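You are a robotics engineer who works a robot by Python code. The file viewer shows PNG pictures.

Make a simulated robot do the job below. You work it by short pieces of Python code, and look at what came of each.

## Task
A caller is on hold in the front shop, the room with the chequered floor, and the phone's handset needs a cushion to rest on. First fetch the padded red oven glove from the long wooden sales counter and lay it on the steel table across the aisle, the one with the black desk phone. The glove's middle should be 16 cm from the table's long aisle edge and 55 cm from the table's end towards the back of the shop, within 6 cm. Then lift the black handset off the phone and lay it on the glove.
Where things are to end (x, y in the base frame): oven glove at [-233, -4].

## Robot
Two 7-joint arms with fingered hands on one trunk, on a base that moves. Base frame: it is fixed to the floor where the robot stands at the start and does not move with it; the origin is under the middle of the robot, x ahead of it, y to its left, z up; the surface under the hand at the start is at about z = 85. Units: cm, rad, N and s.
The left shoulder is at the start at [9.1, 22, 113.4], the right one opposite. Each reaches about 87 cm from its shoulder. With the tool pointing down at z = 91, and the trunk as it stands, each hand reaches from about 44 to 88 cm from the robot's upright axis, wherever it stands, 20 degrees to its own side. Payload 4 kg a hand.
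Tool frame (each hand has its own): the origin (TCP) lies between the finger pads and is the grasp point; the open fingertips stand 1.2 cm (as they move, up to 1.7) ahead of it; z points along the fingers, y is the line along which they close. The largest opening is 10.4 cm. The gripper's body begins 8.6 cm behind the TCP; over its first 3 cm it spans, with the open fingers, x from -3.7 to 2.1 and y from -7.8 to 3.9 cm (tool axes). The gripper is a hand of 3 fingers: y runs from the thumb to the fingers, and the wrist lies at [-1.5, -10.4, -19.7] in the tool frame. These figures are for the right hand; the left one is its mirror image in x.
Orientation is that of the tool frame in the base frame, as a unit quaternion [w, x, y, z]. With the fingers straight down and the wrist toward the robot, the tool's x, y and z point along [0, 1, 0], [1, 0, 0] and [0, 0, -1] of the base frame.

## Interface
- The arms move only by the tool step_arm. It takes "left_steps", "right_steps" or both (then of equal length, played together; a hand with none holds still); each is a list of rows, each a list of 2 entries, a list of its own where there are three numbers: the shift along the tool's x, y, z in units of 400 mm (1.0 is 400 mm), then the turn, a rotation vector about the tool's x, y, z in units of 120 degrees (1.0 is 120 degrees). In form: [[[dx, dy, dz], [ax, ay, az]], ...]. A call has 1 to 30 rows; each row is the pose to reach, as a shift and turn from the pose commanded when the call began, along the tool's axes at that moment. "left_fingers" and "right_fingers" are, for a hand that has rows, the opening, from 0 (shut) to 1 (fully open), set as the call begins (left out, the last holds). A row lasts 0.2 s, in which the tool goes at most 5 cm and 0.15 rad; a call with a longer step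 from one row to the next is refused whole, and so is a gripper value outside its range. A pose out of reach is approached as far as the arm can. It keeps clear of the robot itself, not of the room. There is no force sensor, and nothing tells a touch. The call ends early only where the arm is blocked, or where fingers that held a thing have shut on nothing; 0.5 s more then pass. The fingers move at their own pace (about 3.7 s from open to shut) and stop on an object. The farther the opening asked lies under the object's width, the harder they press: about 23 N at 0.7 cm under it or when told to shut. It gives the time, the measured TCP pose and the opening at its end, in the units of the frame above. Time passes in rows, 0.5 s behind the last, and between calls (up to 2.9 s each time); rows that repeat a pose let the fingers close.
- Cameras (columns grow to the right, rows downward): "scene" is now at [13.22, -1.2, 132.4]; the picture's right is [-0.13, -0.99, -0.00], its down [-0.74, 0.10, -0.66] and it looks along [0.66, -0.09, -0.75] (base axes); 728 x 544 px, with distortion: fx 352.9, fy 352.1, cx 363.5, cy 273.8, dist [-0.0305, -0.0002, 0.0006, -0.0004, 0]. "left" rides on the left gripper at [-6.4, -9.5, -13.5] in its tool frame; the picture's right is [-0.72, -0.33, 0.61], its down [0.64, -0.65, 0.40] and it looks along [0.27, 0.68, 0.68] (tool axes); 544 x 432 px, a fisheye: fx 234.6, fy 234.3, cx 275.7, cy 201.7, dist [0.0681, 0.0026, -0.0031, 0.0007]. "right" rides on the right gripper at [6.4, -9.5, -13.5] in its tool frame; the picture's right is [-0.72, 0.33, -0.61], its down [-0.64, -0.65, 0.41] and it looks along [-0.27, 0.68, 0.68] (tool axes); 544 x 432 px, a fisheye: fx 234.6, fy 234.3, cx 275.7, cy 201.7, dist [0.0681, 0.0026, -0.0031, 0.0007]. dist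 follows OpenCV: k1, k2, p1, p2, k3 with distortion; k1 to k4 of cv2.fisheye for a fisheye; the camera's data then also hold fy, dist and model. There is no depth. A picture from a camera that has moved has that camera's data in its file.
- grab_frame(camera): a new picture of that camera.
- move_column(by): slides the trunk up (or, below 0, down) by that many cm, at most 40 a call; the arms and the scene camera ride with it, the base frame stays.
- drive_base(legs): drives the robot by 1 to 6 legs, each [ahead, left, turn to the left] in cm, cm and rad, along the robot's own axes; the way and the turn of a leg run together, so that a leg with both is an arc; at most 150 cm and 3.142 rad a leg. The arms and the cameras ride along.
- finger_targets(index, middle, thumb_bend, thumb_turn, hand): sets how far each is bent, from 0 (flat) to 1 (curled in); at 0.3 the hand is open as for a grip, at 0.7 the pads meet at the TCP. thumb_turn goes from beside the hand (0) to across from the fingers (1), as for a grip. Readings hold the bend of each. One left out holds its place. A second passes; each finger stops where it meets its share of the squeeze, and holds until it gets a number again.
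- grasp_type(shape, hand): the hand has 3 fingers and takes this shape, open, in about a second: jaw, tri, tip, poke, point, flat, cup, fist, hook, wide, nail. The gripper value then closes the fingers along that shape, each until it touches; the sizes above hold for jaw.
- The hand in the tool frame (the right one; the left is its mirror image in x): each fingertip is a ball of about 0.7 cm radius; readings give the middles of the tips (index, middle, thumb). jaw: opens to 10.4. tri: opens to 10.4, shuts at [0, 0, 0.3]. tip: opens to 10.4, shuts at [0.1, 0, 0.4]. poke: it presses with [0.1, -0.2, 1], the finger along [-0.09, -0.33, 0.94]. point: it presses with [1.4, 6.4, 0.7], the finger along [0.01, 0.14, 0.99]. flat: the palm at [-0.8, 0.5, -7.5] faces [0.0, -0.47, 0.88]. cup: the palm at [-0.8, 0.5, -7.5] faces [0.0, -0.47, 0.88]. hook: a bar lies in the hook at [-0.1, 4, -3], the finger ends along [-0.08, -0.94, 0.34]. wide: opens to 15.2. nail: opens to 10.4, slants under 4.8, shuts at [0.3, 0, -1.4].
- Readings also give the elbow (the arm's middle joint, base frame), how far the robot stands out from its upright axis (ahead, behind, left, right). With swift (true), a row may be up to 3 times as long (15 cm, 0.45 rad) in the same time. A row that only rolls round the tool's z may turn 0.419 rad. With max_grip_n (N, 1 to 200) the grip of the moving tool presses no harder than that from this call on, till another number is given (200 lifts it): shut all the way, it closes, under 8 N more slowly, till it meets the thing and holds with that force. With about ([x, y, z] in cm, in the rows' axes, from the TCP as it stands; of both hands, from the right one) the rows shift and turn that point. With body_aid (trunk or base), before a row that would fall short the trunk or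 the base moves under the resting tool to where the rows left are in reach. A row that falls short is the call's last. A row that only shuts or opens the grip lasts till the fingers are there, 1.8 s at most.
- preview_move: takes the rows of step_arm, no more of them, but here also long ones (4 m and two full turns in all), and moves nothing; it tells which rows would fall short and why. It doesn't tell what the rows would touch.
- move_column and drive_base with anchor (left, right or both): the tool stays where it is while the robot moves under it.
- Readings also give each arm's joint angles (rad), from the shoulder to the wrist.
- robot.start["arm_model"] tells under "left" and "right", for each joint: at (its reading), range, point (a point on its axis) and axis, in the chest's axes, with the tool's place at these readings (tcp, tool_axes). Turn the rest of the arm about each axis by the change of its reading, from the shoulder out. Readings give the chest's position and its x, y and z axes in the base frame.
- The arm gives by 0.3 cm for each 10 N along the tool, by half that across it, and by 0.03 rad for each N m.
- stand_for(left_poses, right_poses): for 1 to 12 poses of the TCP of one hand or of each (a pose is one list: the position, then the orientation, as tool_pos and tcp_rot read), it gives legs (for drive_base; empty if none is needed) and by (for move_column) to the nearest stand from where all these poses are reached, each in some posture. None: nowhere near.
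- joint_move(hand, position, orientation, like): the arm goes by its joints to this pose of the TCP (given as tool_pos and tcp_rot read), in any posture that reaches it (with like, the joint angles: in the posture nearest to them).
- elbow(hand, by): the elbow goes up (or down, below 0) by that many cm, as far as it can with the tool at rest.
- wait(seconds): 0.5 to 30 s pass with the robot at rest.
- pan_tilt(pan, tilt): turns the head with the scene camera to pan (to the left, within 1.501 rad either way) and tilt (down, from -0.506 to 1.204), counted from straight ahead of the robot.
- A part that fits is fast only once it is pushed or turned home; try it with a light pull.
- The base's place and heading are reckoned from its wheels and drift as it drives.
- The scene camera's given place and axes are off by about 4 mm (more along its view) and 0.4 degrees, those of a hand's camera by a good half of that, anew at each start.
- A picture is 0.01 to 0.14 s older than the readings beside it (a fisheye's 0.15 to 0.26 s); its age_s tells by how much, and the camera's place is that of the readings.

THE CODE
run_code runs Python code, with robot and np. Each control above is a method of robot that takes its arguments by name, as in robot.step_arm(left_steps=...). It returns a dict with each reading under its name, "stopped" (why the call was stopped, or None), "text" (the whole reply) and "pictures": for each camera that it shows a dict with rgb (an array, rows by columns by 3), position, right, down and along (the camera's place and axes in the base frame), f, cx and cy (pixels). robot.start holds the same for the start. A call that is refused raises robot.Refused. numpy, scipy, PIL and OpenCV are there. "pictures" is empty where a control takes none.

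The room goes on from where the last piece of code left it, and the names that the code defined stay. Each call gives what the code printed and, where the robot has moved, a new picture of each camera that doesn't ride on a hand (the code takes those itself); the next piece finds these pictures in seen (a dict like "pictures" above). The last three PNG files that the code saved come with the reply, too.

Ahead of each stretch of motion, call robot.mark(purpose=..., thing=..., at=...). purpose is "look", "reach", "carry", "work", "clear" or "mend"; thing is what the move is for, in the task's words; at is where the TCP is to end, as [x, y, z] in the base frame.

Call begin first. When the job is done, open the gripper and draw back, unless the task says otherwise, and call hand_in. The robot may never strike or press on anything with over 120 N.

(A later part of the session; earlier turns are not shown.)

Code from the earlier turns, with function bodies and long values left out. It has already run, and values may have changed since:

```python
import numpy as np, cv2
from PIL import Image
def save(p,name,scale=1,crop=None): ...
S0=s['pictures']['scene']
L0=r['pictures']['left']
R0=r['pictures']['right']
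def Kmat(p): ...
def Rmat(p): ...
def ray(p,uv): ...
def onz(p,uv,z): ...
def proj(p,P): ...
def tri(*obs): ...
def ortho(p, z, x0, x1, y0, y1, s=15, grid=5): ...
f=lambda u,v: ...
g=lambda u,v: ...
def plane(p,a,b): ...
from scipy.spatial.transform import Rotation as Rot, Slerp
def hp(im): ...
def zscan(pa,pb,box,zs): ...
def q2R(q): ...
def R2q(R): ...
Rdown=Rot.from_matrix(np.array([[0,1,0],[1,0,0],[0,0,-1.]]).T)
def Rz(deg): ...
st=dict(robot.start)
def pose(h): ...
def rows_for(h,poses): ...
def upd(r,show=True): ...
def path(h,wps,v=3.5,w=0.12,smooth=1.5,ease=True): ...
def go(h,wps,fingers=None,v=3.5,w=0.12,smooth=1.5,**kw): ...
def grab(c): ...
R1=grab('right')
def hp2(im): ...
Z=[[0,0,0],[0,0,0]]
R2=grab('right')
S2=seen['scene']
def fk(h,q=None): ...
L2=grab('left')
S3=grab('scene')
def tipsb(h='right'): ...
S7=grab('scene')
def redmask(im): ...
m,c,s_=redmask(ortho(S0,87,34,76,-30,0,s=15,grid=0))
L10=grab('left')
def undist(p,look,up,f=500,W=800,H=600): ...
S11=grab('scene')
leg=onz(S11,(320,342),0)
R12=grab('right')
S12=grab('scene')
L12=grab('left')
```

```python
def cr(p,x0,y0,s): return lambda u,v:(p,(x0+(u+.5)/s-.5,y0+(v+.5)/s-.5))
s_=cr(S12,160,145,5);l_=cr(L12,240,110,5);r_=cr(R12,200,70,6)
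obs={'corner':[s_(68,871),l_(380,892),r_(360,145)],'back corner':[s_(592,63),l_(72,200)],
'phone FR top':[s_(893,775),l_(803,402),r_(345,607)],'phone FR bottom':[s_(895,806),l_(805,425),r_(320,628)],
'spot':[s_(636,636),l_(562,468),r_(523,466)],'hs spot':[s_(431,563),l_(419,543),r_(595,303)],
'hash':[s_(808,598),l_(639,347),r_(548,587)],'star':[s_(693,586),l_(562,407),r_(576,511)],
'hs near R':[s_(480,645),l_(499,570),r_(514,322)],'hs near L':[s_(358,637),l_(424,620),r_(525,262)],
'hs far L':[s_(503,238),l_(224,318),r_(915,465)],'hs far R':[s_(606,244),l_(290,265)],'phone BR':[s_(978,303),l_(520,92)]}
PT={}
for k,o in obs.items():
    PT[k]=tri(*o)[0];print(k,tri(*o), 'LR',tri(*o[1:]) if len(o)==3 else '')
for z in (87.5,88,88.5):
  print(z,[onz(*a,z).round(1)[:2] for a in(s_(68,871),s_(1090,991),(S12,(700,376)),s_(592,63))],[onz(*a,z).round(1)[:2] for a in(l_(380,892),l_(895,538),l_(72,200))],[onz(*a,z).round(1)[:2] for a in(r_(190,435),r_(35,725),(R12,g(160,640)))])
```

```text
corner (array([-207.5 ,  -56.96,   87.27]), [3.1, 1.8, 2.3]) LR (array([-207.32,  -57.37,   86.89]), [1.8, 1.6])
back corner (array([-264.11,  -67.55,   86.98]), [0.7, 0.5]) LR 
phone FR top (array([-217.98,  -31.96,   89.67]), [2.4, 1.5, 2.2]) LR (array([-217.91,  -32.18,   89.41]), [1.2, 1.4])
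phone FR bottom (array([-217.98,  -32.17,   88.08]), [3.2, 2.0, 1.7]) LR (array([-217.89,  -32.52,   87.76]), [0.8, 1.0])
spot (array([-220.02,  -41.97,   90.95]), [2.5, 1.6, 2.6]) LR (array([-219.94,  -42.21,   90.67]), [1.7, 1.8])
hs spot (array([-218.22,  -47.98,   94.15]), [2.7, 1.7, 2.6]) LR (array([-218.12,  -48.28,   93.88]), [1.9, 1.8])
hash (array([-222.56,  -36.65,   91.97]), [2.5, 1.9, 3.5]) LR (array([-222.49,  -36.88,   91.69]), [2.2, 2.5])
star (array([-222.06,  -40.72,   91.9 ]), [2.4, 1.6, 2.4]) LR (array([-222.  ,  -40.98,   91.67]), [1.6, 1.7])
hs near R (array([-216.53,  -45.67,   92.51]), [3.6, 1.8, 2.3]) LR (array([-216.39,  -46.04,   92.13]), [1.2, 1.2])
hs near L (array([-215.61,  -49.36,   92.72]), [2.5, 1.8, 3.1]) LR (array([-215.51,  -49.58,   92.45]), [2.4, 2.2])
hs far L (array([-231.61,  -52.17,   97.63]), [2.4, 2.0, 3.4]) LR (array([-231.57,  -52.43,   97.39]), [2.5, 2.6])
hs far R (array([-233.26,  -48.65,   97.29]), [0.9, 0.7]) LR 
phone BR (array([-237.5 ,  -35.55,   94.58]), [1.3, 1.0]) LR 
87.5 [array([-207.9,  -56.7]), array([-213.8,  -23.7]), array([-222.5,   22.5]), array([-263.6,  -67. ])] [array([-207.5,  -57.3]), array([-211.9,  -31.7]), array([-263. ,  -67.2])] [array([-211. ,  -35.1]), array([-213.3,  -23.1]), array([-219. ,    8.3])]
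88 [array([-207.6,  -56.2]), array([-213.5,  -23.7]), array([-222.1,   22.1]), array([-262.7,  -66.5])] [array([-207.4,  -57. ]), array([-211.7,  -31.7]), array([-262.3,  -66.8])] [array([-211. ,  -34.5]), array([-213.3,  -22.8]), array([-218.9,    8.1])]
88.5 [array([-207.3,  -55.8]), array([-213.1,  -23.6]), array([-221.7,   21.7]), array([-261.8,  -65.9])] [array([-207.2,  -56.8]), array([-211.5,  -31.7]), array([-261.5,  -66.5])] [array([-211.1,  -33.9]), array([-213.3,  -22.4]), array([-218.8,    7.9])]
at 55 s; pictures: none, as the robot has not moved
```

```python
from scipy.optimize import least_squares
camid={}
for p_ in(S0,S2,S3,S7,S12):camid[id(p_)]=0
for p_ in(L0,L2,L10,L12):camid[id(p_)]=1
for p_ in(R0,R1,R2,R12):camid[id(p_)]=2
def corr(p,x):
    q=dict(p);M=Rmat(p);q['position']=np.array(p['position'])+M.T@x[3:];M2=Rot.from_rotvec(x[:3]).as_matrix()@M
    q['right'],q['down'],q['along']=M2;return q
tracks=list(obs.values())+[[(S0,f(587,160)),(L0,g(718,190)),(R0,g(303,269))],[(S0,f(752,381)),(R0,g(237,391))],[(S0,f(555,160)),(L0,g(707,192)),(R0,g(298,260))],[(S0,(386,38)),(L0,g(664,38))]]
tl=tipsb('left');tr=tipsb('right')
known=[(S0,(231.7,120),[50.54,7.67,115.87]),(S0,(248,79.7),[62.37,7.17,115.69]),(S12,(61.5,205),tl[2]),(S12,(160,133.5),tl[0]),(S12,(143.5,134.5),tl[1]),
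(L12,l_(137,420)[1],tl[0]),(L12,l_(70,478)[1],tl[1]),(R12,r_(448,800)[1],tr[0])]
def res(x):
    out=[]
    for t in tracks:
        o=[(corr(p,x[6*camid[id(p)]:][:6]),uv) for p,uv in t]
        A=np.zeros((3,3));b=np.zeros(3)
        for p,uv in o:
            d=ray(p,uv);M=np.eye(3)-np.outer(d,d);A+=M;b+=M@p['position']
        X=np.linalg.solve(A,b)
        for p,uv in o: out+=list((proj(p,X)[0]-uv)/.7)
    for p,uv,X in known: out+=list((proj(corr(p,x[6*camid[id(p)]:][:6]),X)[0]-uv)/1.5)
    return np.r_[out,x/np.array([.006]*3+[.35]*3+([.0045]*3+[.22]*3)*2)]
sol=least_squares(res,np.zeros(18),x_scale=[.01]*3+[.5]*3+[.01]*3+[.5]*3+[.01]*3+[.5]*3,loss='soft_l1');XC=sol.x.reshape(3,6)
print(XC.round(4),np.sqrt(np.mean(res(np.zeros(18))**2)),np.sqrt(np.mean(res(sol.x)**2)))
for k,o in obs.items():
    t=tri(*[(corr(p,XC[camid[id(p)]]),uv) for p,uv in o]);PT[k]=t[0];print(k,t)
def cgrab(c): return corr(grab(c),XC[['scene','left','right'].index(c)])
Sc,Lc,Rc=corr(S12,XC[0]),corr(L12,XC[1]),corr(R12,XC[2])
zt=PT['corner'][2]
E=np.array([PT['corner'],onz(Sc,s_(1090,991)[1],zt),onz(Sc,(700,376),zt),onz(Lc,l_(895,538)[1],zt),onz(Rc,r_(35,725)[1],zt),onz(Rc,g(160,640),zt)]);print(E.round(1))
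k_=np.polyfit(E[:,1],E[:,0],1)[0];e=np.array([k_,1,0]);e/=np.linalg.norm(e);n=np.array([-e[1],e[0],0]);C0=PT['corner']*[1,1,0]
yawT=np.degrees(np.arctan2(n[1],n[0]))
def T(a,b,z): return C0+a*n+b*e+[0,0,z]
def Ti(P): return np.array([(P-C0)@n,(P-C0)@e,P[2]]).round(2)
print(yawT,T(16,55,zt));print({k:Ti(v).tolist() for k,v in PT.items()});print('tcps',Ti(pose('left')[0]),Ti(pose('right')[0]))
Rp=Rz(yawT-18)*Rdown
print(robot.preview_move(right_steps=rows_for('right',[(T(16.5,53.5,96),Rp),(T(16.5,53.5,88),Rp)]))['text'])
```

```text
[[ 0.002   0.0034 -0.004  -0.1754  0.1852 -0.108 ]
 [-0.0015 -0.0032 -0.0004  0.1787  0.0747  0.2769]
 [-0.0003 -0.0106 -0.0039  0.0089 -0.031  -0.218 ]] 1.9145514934247292 0.5739394565893614
corner (array([-207.46,  -56.92,   87.59]), [0.2, 0.2, 0.1])
back corner (array([-260.53,  -65.65,   88.85]), [0.2, 0.1])
phone FR top (array([-217.9 ,  -32.09,   89.72]), [0.4, 0.2, 0.4])
phone FR bottom (array([-217.89,  -32.3 ,   88.13]), [1.4, 0.9, 0.9])
spot (array([-219.93,  -42.03,   91.1 ]), [0.1, 0.1, 0.1])
hs spot (array([-218.12,  -47.98,   94.35]), [0.0, 0.0, 0.1])
hash (array([-222.47,  -36.74,   92.06]), [0.2, 0.6, 0.8])
star (array([-221.96,  -40.78,   92.04]), [0.4, 0.1, 0.2])
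hs near R (array([-216.43,  -45.7 ,   92.71]), [0.9, 0.9, 0.2])
hs near L (array([-215.52,  -49.36,   92.95]), [0.7, 0.7, 0.6])
hs far L (array([-231.51,  -52.1 ,   97.81]), [0.4, 0.6, 0.6])
hs far R (array([-231.8 ,  -48.03,   98.16]), [0.1, 0.1])
phone BR (array([-236.29,  -35.4 ,   95.19]), [0.5, 0.4])
[[-207.5  -56.9   87.6]
 [-213.3  -24.    87.6]
 [-221.7   21.9   87.6]
 [-211.8  -31.6   87.6]
 [-213.5  -23.4   87.6]
 [-219.     8.2   87.6]]
-169.7812491784149 [-232.96357685   -5.63094105   87.59      ]
{'corner': [0.0, 0.0, 87.59], 'back corner': [53.78, 0.82, 88.85], 'phone FR top': [5.87, 26.29, 89.72], 'phone FR bottom': [5.9, 26.08, 88.13], 'spot': [9.63, 16.87, 91.1], 'hs spot': [8.9, 10.69, 94.35], 'hash': [11.19, 22.52, 92.06], 'star': [11.41, 18.46, 92.04], 'hs near R': [6.84, 12.63, 92.71], 'hs near L': [6.59, 8.87, 92.95], 'hs far L': [22.81, 9.01, 97.81], 'hs far R': [22.38, 13.07, 98.16], 'phone BR': [24.55, 26.29, 95.19]}
tcps [ -7.97  12.66 120.06] [  3.26  46.52 102.89]
every row is in reach
right fingertips at the last pose, as now bent (base frame): [[-238.1, -7.3, 87.4], [-238.5, -5.5, 87.5], [-227.6, -8.1, 87.9]]
at 55 s; pictures: scene
```

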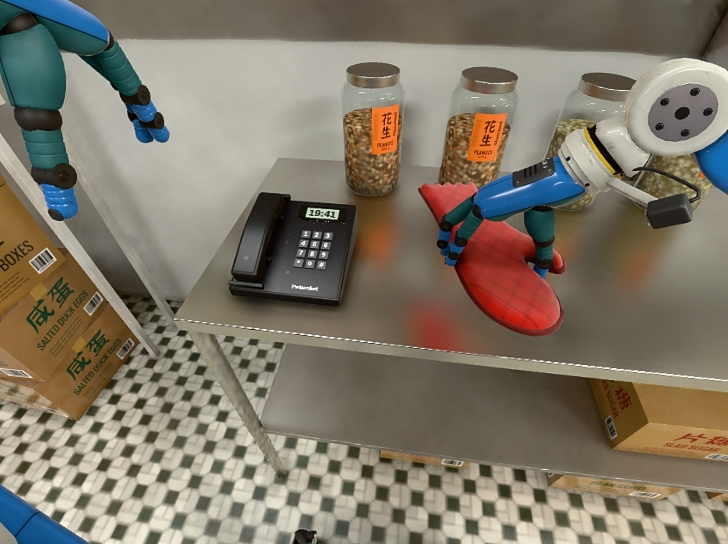

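```python
robot.mark(purpose='carry',thing='red oven glove',at=T(16.7,53.5,89.3).tolist())
r=go('right',[(T(14,52.5,99),Rz(yawT-3)*Rdown),(T(16.7,53.5,93.5),Rp)],v=2.5,w=0.11)
print(st['right_fingertips'],Ti(pose('right')[0]))
R13=cgrab('right');S13=cgrab('scene');L13=cgrab('left')
def inT(p):
    M=np.array([n,-e,[0,0,1]]);q=dict(p);q['position']=M@(p['position']-C0)
    for k in('right','down','along'):q[k]=M@p[k]
    return q
save(R13,'r.png',1.5)
Image.fromarray(np.vstack([ortho(inT(p_),94.5,2,28,-74,-36,s=14) for p_ in(S13,L13,R13)])).save('o.png')
```

```text
stopped None t 58.8 base [-170.85, -12.53, -2.921] chest [-171.27, -12.76, 111.56] out [66.8, 33.3, 58.1, 50.5]
left [-201.89, -43.12, 120.01] [-0.001, 0.78, -0.626, 0.001] w 10.34 elbow [-173.29, -65.33, 126.77] [1.824, 1.778, -0.85, 2.318, 1.913, -1.641, 1.058]
right [-233.53, -7.18, 93.53] [0.002, -0.657, 0.754, 0.002] w 10.58 elbow [-212.23, 22.83, 109.83] [1.136, 1.035, -0.969, 1.948, 0.864, -1.604, 1.414]
[[0.64, 4.44, 0.59], [-1.17, 5.4, 0.46], [0.0, -5.79, 0.15]] [16.83 53.58 93.53]
at 59 s; pictures: scene, r.png, o.png
```

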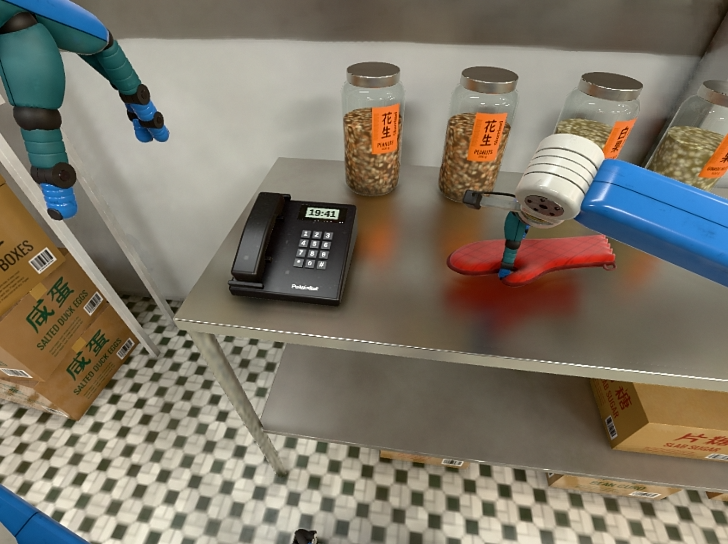

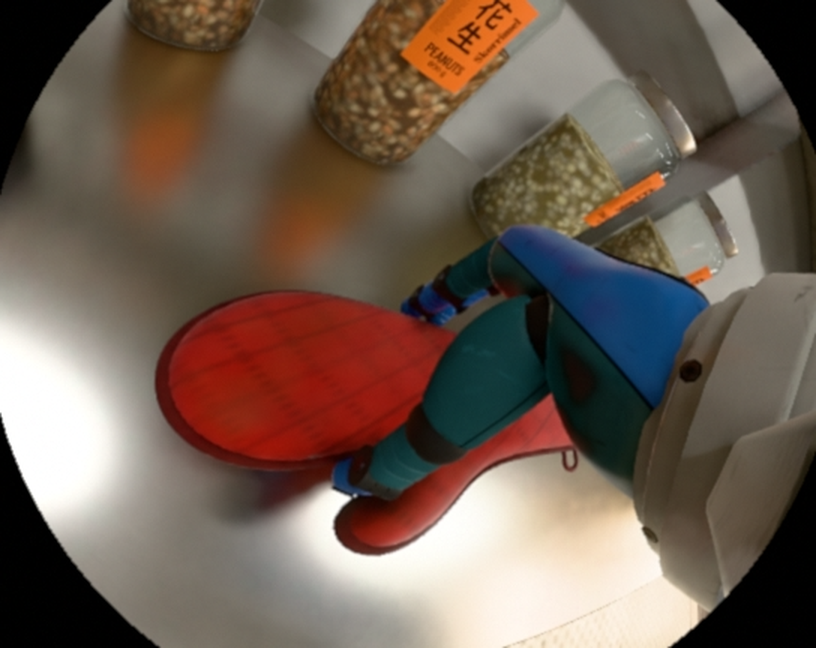

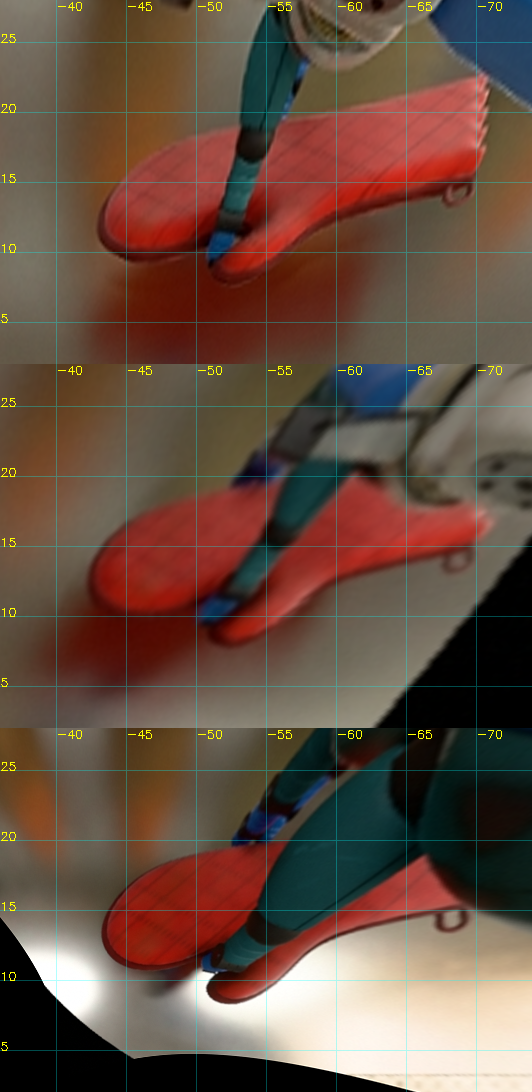

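```python
r=go('right',[(T(16.8,53.2,89.2),Rp)],v=1.5)
robot.mark(purpose='clear',thing='red oven glove',at=T(16.8,53.2,97).tolist())
r=upd(robot.step_arm(right_steps=[Z],right_fingers=0.89))
print(st['right_fingertips'],Ti(pose('right')[0]))
R14=cgrab('right');S14=cgrab('scene');save(R14,'r.png',1.5);save(S14,'s.png',4,(410,200,630,340))
```

```text
stopped None t 60.3 base [-170.85, -12.53, -2.921] chest [-171.0, -12.66, 111.54] out [66.9, 33.3, 58.1, 50.3]
left [-201.8, -43.18, 120.02] [-0.001, 0.78, -0.626, 0.0] w 10.34 elbow [-173.28, -65.34, 126.5] [1.824, 1.778, -0.852, 2.318, 1.911, -1.641, 1.058]
right [-233.53, -7.73, 89.52] [-0.007, -0.659, 0.752, 0.001] w 10.47 elbow [-212.22, 22.97, 108.11] [1.08, 1.012, -1.018, 1.943, 0.782, -1.538, 1.456]
stopped None t 62.0 base [-170.85, -12.53, -2.921] chest [-171.13, -12.61, 111.57] out [68.3, 33.3, 58.1, 50.3]
left [-201.88, -43.23, 120.02] [0.0, 0.78, -0.626, 0.001] w 10.34 elbow [-173.28, -65.34, 126.5] [1.824, 1.778, -0.85, 2.318, 1.913, -1.641, 1.058]
right [-233.54, -7.73, 89.22] [-0.002, -0.659, 0.752, -0.002] w 13.63 elbow [-212.44, 22.85, 107.94] [1.079, 1.011, -1.021, 1.937, 0.787, -1.536, 1.452]
[[0.59, 7.36, -0.77], [-1.13, 7.49, -0.61], [0.0, -7.54, -0.82]] [16.94 53.04 89.22]
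at 62 s; pictures: scene, r.png, s.png
```

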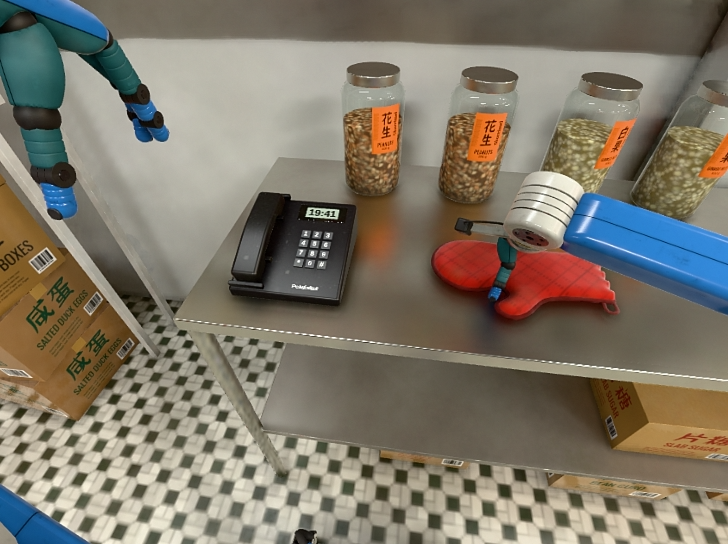

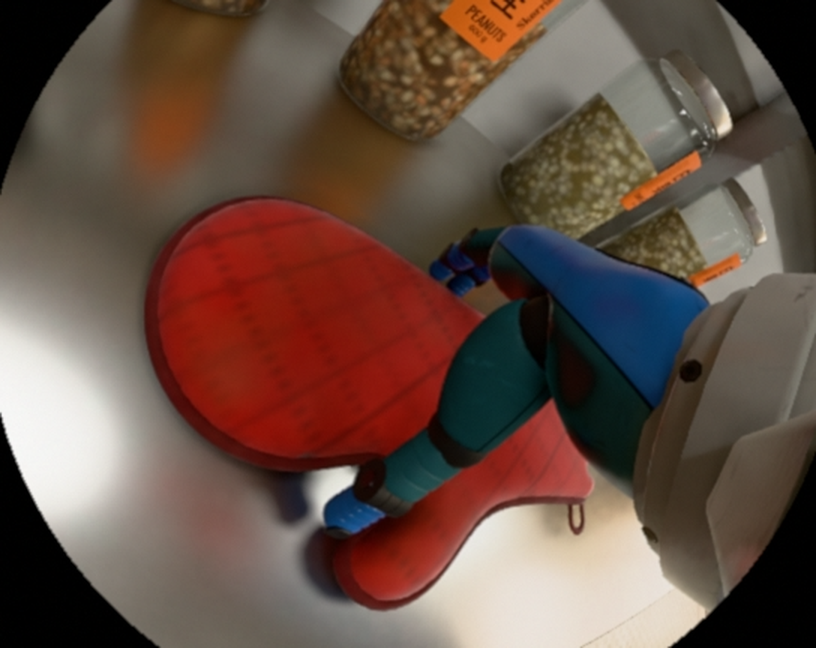

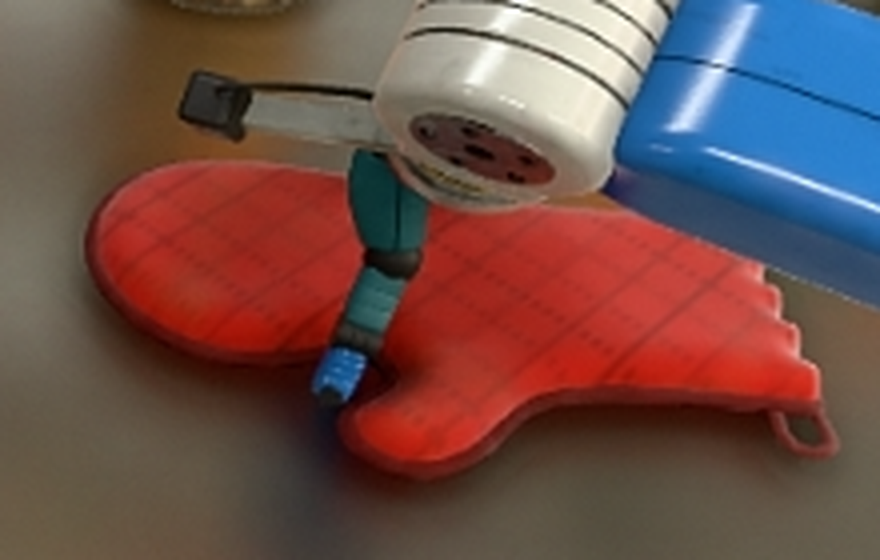

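```python
def tiltT(deg): return Rot.from_rotvec(e*np.radians(deg))
Rh=tiltT(16)*Rz(yawT-90)*Rdown;print('tool z in table axes',Rh.apply([0,0,1])@n,Rh.apply([0,1,0])@e)
Rpl=Rz(yawT-3)*Rdown
pv=robot.preview_move(left_steps=rows_for('left',[(T(12.8,10.85,103.3),Rh),(T(15,10.85,95.6),Rh),(T(13,10.85,103),Rh),(T(16,54,100),Rpl),(T(16,54,93),Rpl)]))['text'];print(pv)
assert 'every row is in reach' in pv
robot.mark(purpose='clear',thing='red oven glove',at=T(3,82,105).tolist())
r=go('right',[(T(16.9,53,98),Rp),(T(3,82,105),Rz(yawT)*Rdown)],v=3.8)
R15=cgrab('right');S15=cgrab('scene');L15=cgrab('left')
Image.fromarray(np.vstack([ortho(inT(p_),89.3,-2,28,-76,-34,s=14) for p_ in(S15,L15)])).save('o.png')
m,c,bb=redmask(ortho(inT(S15),89.6,0,30,-76,-34,s=14,grid=0));print('centroid a,b',30-c[1]/14,34+c[0]/14,'bbox',30-(bb[1]+bb[3]/2)/14,34+(bb[0]+bb[2]/2)/14)
```

```text
tool z in table axes 0.27563735581699916 1.0000000000000002
left hand would fall short: row 4, 5 (row 4: the arm would meet the other arm; short by 6.2 cm and 0.227 rad; the last pose is in reach with the trunk moved by -20.0 cm; with body_aid the robot looks for a place from which the rows are in reach)
left fingertips at the last pose, as now bent (base frame): [[-238.6, -6.6, 92.7], [-238.5, -8.3, 92.6], [-226.9, -5.7, 92.8]]
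Traceback (most recent call last):
  File "code31", line 6, in <module>
    assert 'every row is in reach' in pv
           ^^^^^^^^^^^^^^^^^^^^^^^^^^^^^
AssertionError
at 62 s; pictures: scene
```

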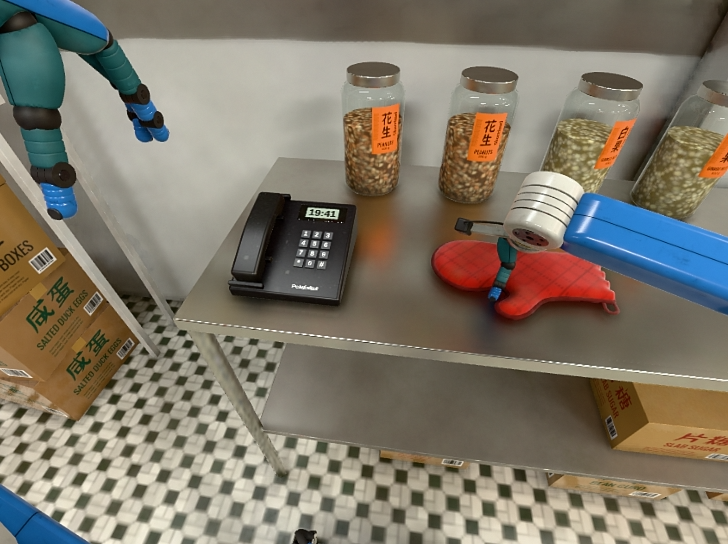

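```python
robot.mark(purpose='clear',thing='red oven glove',at=T(4,82,105).tolist())
r=go('right',[(T(16.9,53,98),Rp),(T(4,82,105),Rz(yawT)*Rdown)],v=3.8)
R15=cgrab('right');S15=cgrab('scene');L15=cgrab('left')
Image.fromarray(np.vstack([ortho(inT(p_),89.3,-2,28,-76,-34,s=14) for p_ in(S15,L15)])).save('o.png')
m,c,bb=redmask(ortho(inT(S15),89.6,0,30,-76,-34,s=14,grid=0));print('centroid a,b',30-c[1]/14,34+c[0]/14,'bbox',30-(bb[1]+bb[3]/2)/14,34+(bb[0]+bb[2]/2)/14)
print(robot.preview_move(left_steps=rows_for('left',[(T(12.8,10.85,103.3),Rh),(T(15,10.85,95.6),Rh),(T(13,10.85,103),Rh),(T(16,54,100),Rpl),(T(16,54,93),Rpl)]))['text'])
```

```text
stopped None t 65.3 base [-170.85, -12.53, -2.921] chest [-171.14, -12.51, 111.58] out [54.7, 33.3, 58.0, 56.8]
left [-201.86, -43.08, 119.97] [-0.001, 0.78, -0.626, 0.001] w 10.34 elbow [-173.18, -65.38, 126.74] [1.82, 1.778, -0.852, 2.32, 1.909, -1.637, 1.058]
right [-225.75, 23.26, 105.03] [0.001, 0.766, -0.643, 0.002] w 13.6 elbow [-184.49, 35.21, 128.22] [0.874, 2.215, -0.906, 2.032, 1.906, -0.791, 0.265]
centroid a,b 16.601002272011286 57.04131972769246 bbox 14.428571428571429 56.285714285714285
every row is in reach
left fingertips at the last pose, as now bent (base frame): [[-238.6, -6.8, 92.8], [-238.5, -8.5, 92.7], [-226.9, -5.9, 92.8]]
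at 65 s; pictures: scene, o.png
```

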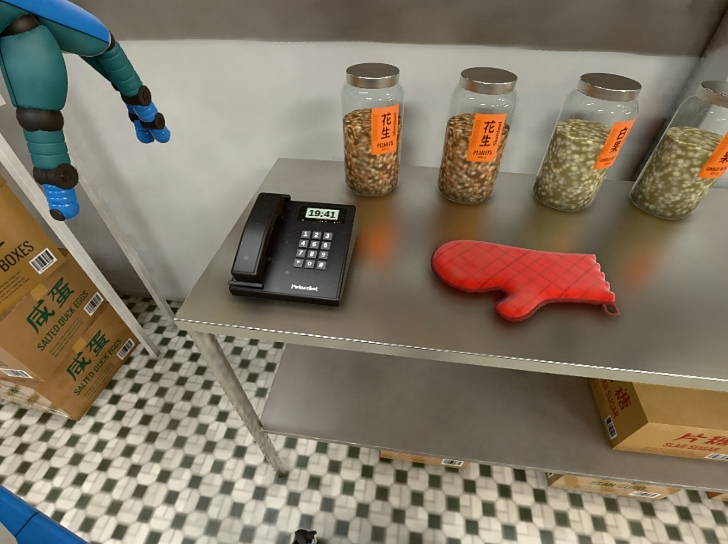

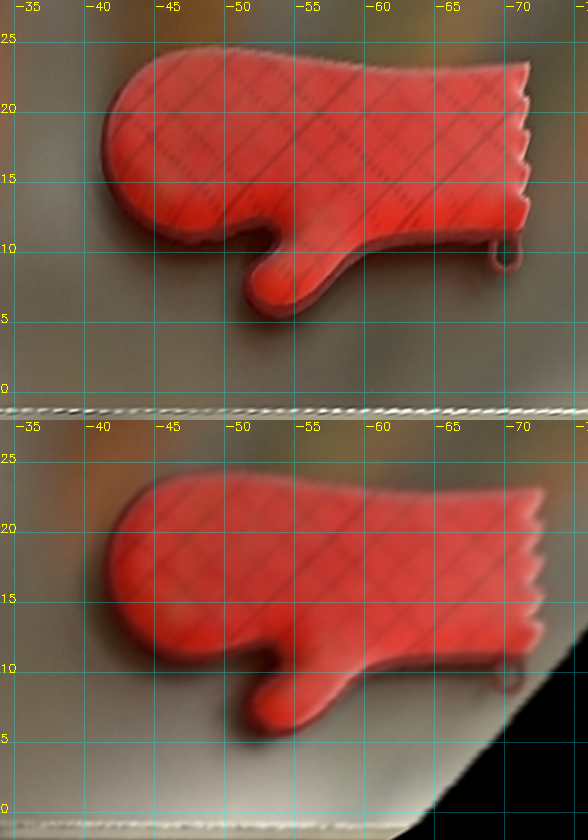

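```python
robot.mark(purpose='reach',thing='black handset',at=T(15,10.85,95.6).tolist())
r=go('left',[(T(9,11,109),tiltT(12)*Rz(yawT-68)*Rdown),(T(13,10.85,102.6),Rh)],fingers=0.7,v=3.5,w=0.12)
print(Ti(pose('left')[0]),st['left_fingertips'])
R16=cgrab('right');S16=cgrab('scene');L16=cgrab('left')
def bright(p,gm=.55):
    q=dict(p);q['rgb']=(255*(p['rgb']/255.)**gm).astype(np.uint8);return q
save(bright(L16),'l.png',2.5,(130,90,544,432));save(bright(S16),'s.png',5,(190,120,370,320))
```

```text
stopped None t 69.0 base [-170.85, -12.53, -2.921] chest [-171.15, -12.58, 111.63] out [60.4, 33.3, 56.0, 56.8]
left [-222.14, -48.45, 102.94] [-0.139, -0.089, 0.986, -0.013] w 7.2 elbow [-185.28, -66.04, 118.12] [1.283, 1.4, -1.042, 1.663, 2.183, -1.164, -1.204]
right [-225.68, 23.01, 104.94] [0.001, 0.766, -0.643, 0.001] w 13.6 elbow [-184.63, 35.07, 128.47] [0.874, 2.218, -0.904, 2.035, 1.906, -0.792, 0.269]
[ 12.94  10.94 102.94] [[-0.59, 4.34, 0.35], [1.18, 4.27, 0.44], [0.08, -4.48, 0.28]]
at 69 s; pictures: scene, l.png, s.png
```

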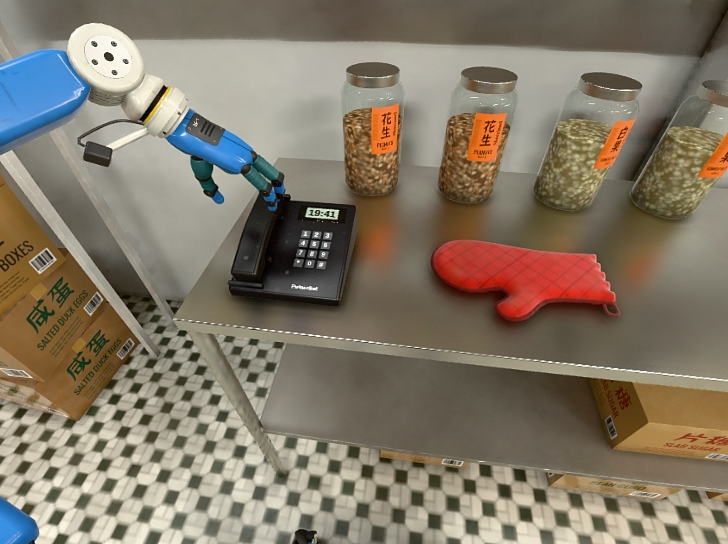

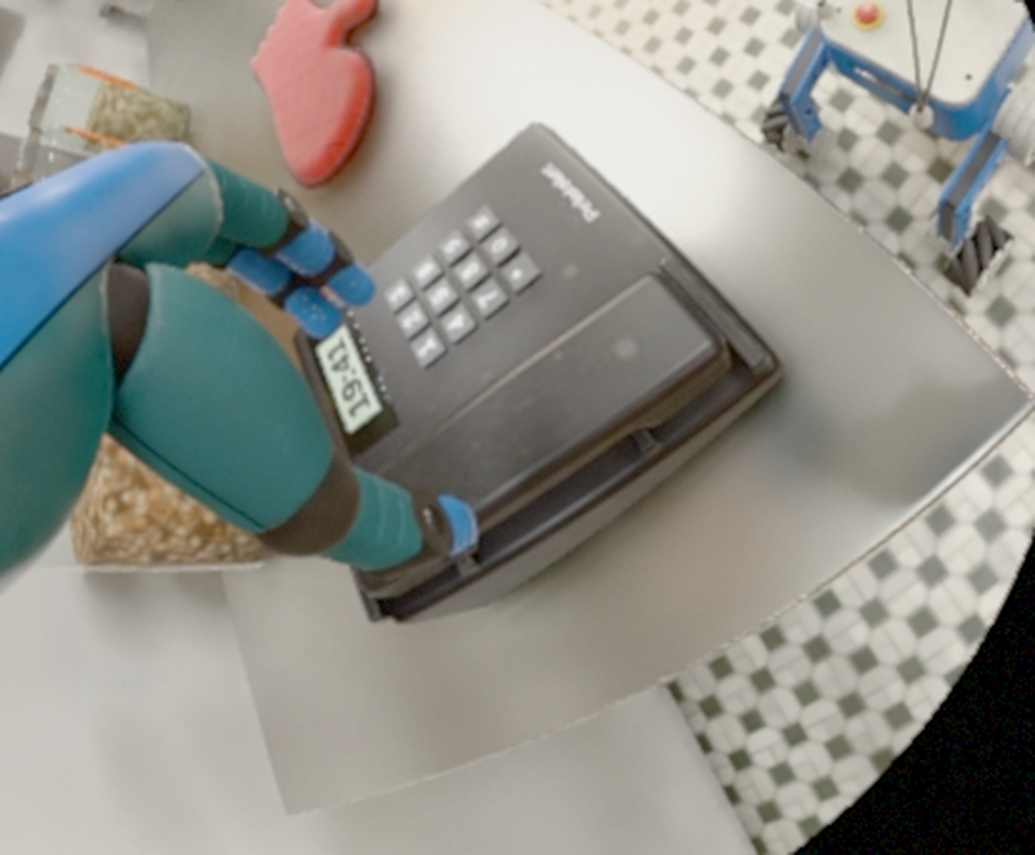

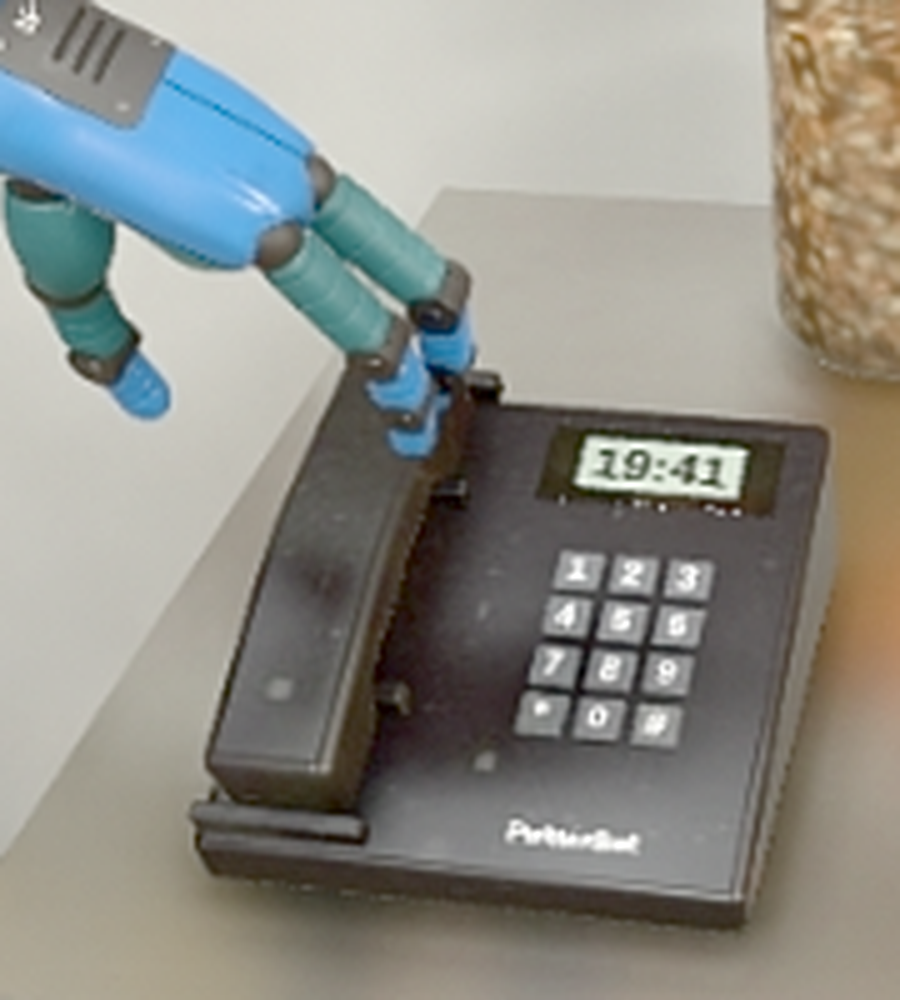

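```python
l2=cr(L16,130,90,2.5);s2=cr(S16,190,120,5)
for k,o in {'hs spot':[l2(625,347),s2(279,687)],'near R':[l2(652,275),s2(327,768)],'near L':[l2(720,348),s2(209,760)],'spot':[l2(571,270),s2(485,760)],'phone FR':[l2(535,123),s2(743,897)],'phone FL':[l2(779,365),s2(197,840)],'corner':[l2(1034,396),(S16,(173.5,319))]}.items():
    t=tri(*o);print(k,Ti(t[0]),t[1])
def side(p,b,a0=2,a1=28,z0=86,z1=102,s=35):
    M=np.array([[0,0,1],-n,e]);q=dict(p);q['position']=M@(p['position']-C0)
    for k in('right','down','along'):q[k]=M@p[k]
    return ortho(bright(q),b,z0,z1,-a1,-a0,s=s,grid=2)
Image.fromarray(np.vstack([side(L16,8.85),side(Rc,12.85)])).save('o.png')
```

```text
hs spot [ 8.96 10.56 94.23] [1.0, 0.5]
near R [ 6.77 12.59 92.79] [2.0, 1.2]
near L [ 6.7   8.58 92.74] [2.0, 1.1]
spot [ 9.63 16.79 90.96] [1.0, 0.7]
phone FR [ 5.95 26.24 89.41] [1.4, 1.2]
phone FL [ 5.97  7.47 89.49] [2.5, 1.5]
corner [-2.500e-01  8.000e-02  8.773e+01] [1.7, 1.0]
at 69 s; pictures: o.png
```

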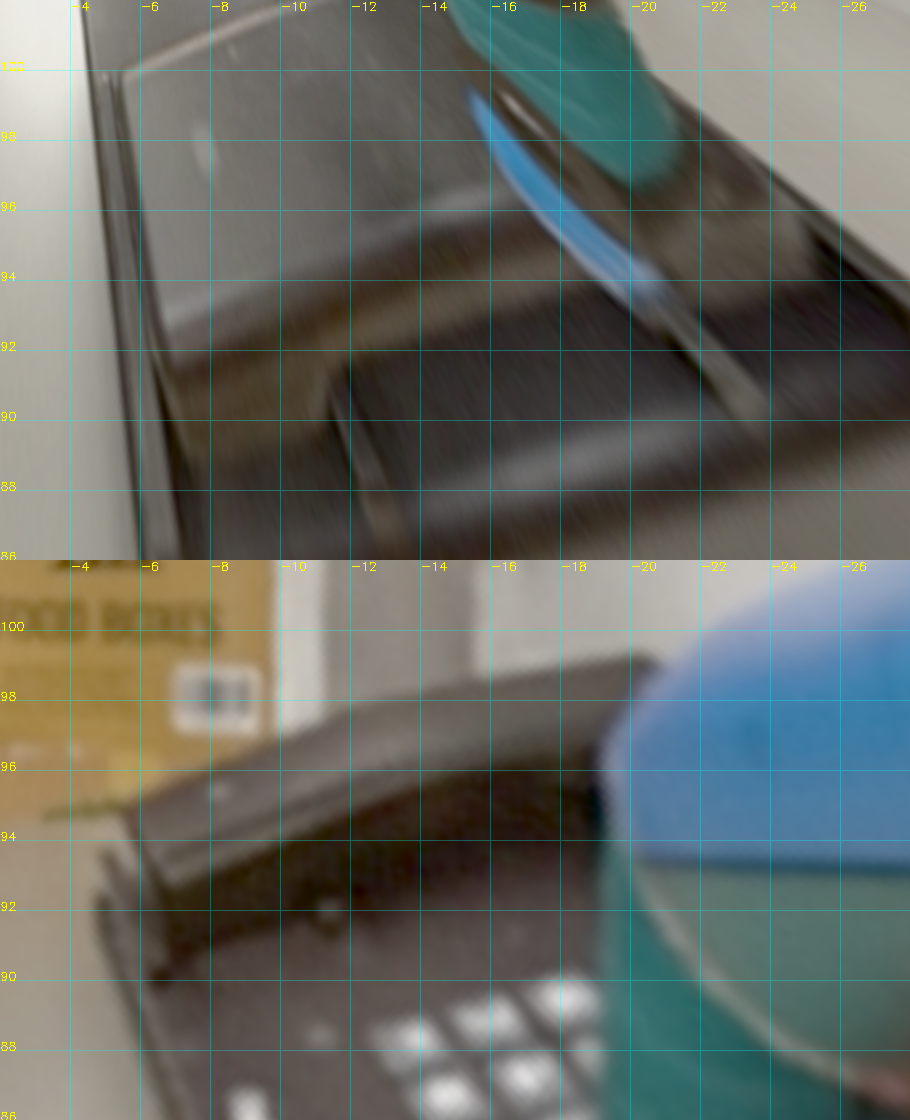

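```python
r=go('left',[(T(14.75,10.75,95.45),Rh)],fingers=0.62,v=2.0)
print(Ti(pose('left')[0]),[Ti(t).tolist() for t in tipsb('left')])
assert abs(pose('left')[0][2]-95.3)<.45
r=upd(robot.step_arm(left_steps=[Z,Z],left_fingers=0.25,max_grip_n=16))
print(Ti(pose('left')[0]),[Ti(t).tolist() for t in tipsb('left')],st['left_bend'])
S17=cgrab('scene');L17=cgrab('left')
save(bright(L17),'l.png',2.5,(130,90,544,432));save(bright(S17),'s.png',5,(190,120,370,320))
```

```text
stopped None t 70.7 base [-170.85, -12.53, -2.921] chest [-171.16, -12.59, 111.65] out [62.2, 33.3, 55.6, 56.8]
left [-223.88, -49.17, 95.13] [-0.138, -0.089, 0.986, -0.013] w 6.35 elbow [-186.66, -66.17, 115.21] [1.189, 1.333, -1.108, 1.616, 2.145, -1.049, -1.304]
right [-225.72, 23.04, 104.95] [0.001, 0.766, -0.643, 0.001] w 13.6 elbow [-184.63, 35.07, 128.47] [0.874, 2.217, -0.904, 2.033, 1.906, -0.792, 0.269]
[14.78 10.54 95.13] [[14.32, 14.41, 94.63], [15.98, 14.44, 95.05], [14.8, 6.55, 94.88]]
stopped None t 72.2 base [-170.85, -12.53, -2.921] chest [-171.15, -12.58, 111.65] out [62.1, 33.3, 55.6, 56.8]
left [-224.05, -49.03, 95.17] [-0.138, -0.089, 0.986, -0.013] w 3.27 elbow [-186.7, -65.91, 115.32] [1.189, 1.333, -1.108, 1.616, 2.145, -1.049, -1.302]
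right [-225.71, 23.04, 104.95] [0.001, 0.766, -0.643, 0.002] w 13.6 elbow [-184.63, 35.07, 128.47] [0.874, 2.217, -0.904, 2.033, 1.906, -0.792, 0.269]
[14.93 10.71 95.17] [[14.39, 12.98, 94.54], [16.12, 13.07, 95.0], [14.99, 7.99, 94.95]] [0.58, 0.57, 0.56, 1.0]
at 72 s; pictures: scene, l.png, s.png
```

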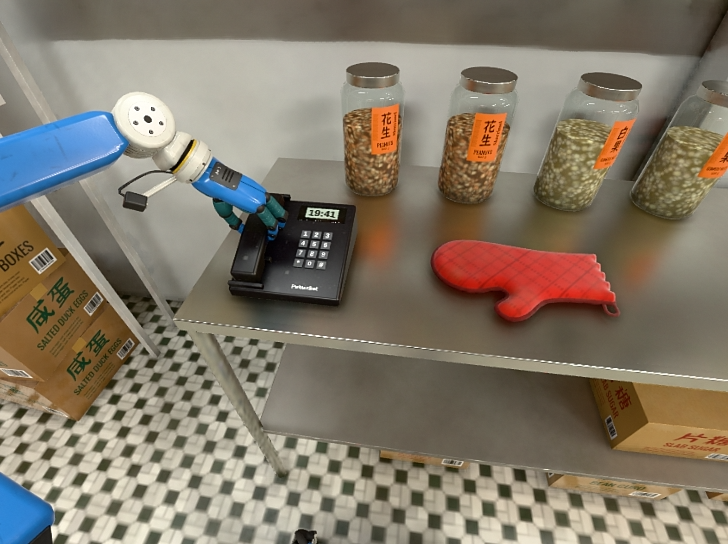

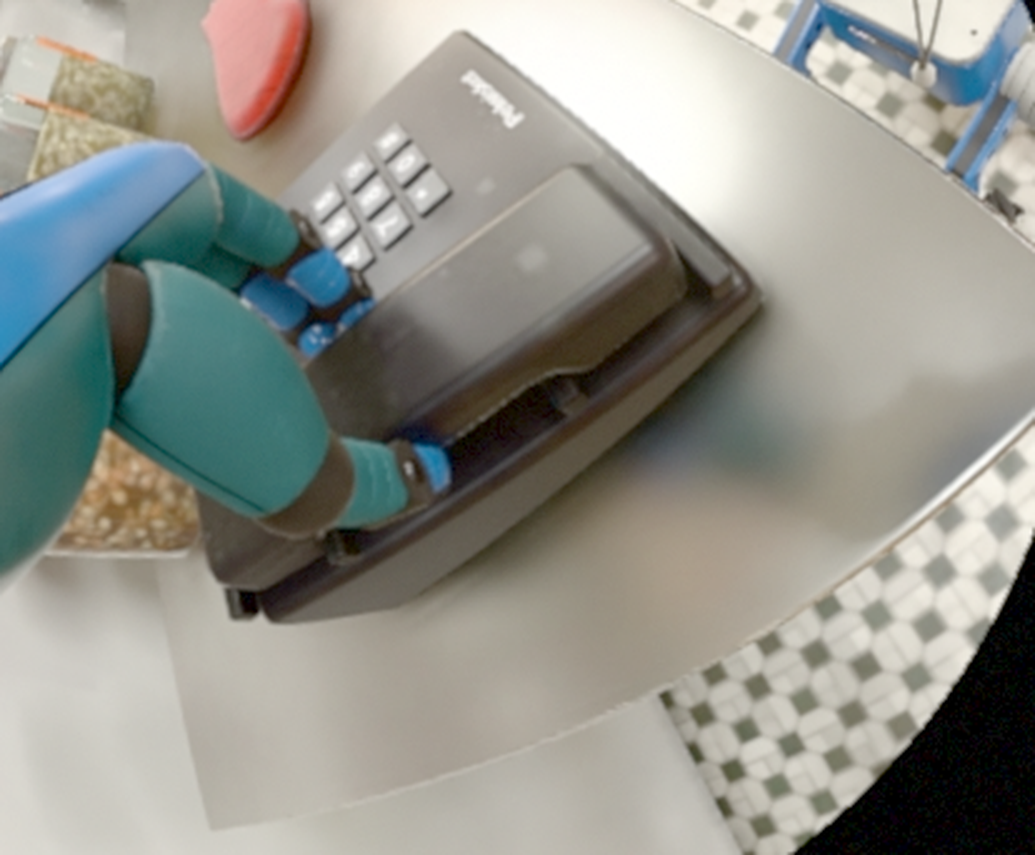

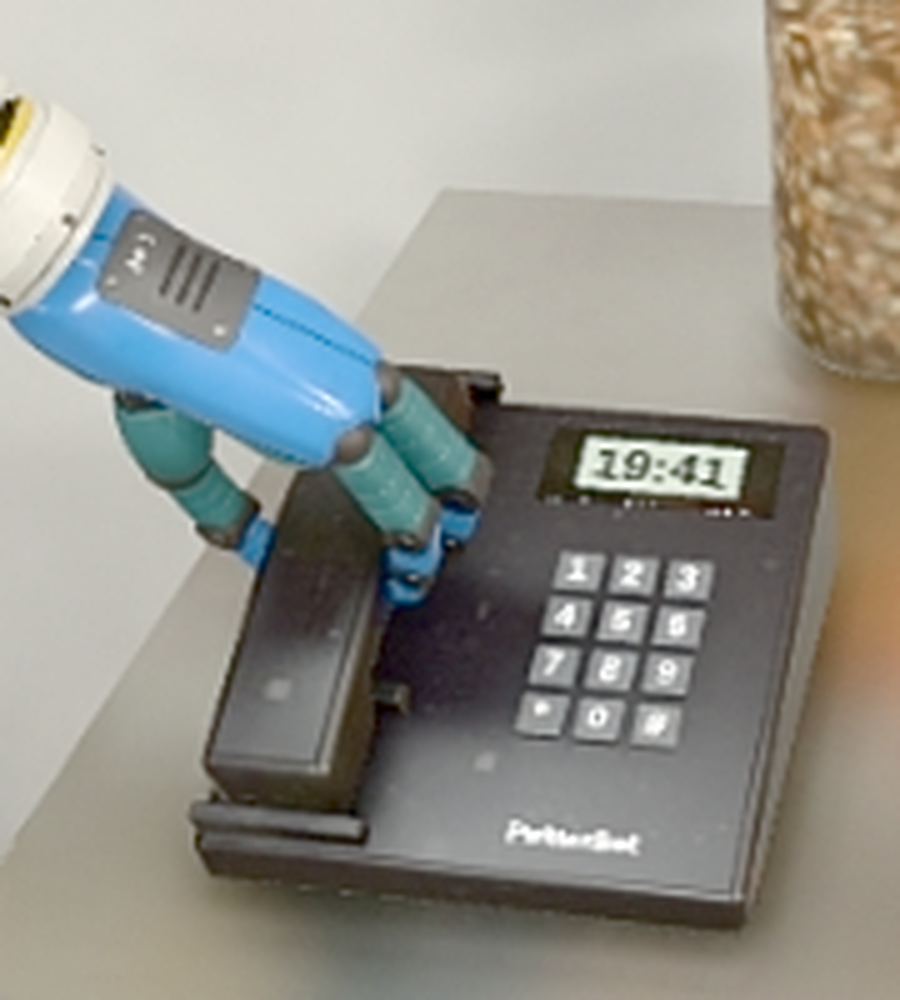

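```python
robot.mark(purpose='carry',thing='black handset',at=T(17,55.5,93.6).tolist())
p0,R0_=pose('left')
r=go('left',[(p0-R0_.apply([0,0,6.5]),R0_)],v=1.6)
print(st['left_fingertips'],st['left_bend'])
S18=cgrab('scene');L18=cgrab('left')
save(bright(L18),'l.png',2.5,(130,90,544,432));save(bright(S18),'s.png',5,(190,120,370,320))
```

```text
stopped None t 73.7 base [-170.85, -12.53, -2.921] chest [-171.18, -12.6, 111.65] out [60.6, 33.3, 56.1, 56.8]
left [-222.23, -48.85, 101.43] [-0.138, -0.086, 0.987, -0.014] w 3.26 elbow [-185.25, -66.31, 117.51] [1.253, 1.398, -1.042, 1.663, 2.18, -1.148, -1.232]
right [-225.73, 23.03, 104.94] [0.0, 0.766, -0.643, 0.002] w 13.6 elbow [-184.63, 35.07, 128.47] [0.874, 2.217, -0.904, 2.033, 1.906, -0.792, 0.269]
[[-0.7, 2.27, 0.45], [1.09, 2.36, 0.49], [-0.16, -2.71, 0.29]] [0.58, 0.58, 0.56, 1.0]
at 74 s; pictures: scene, l.png, s.png
```

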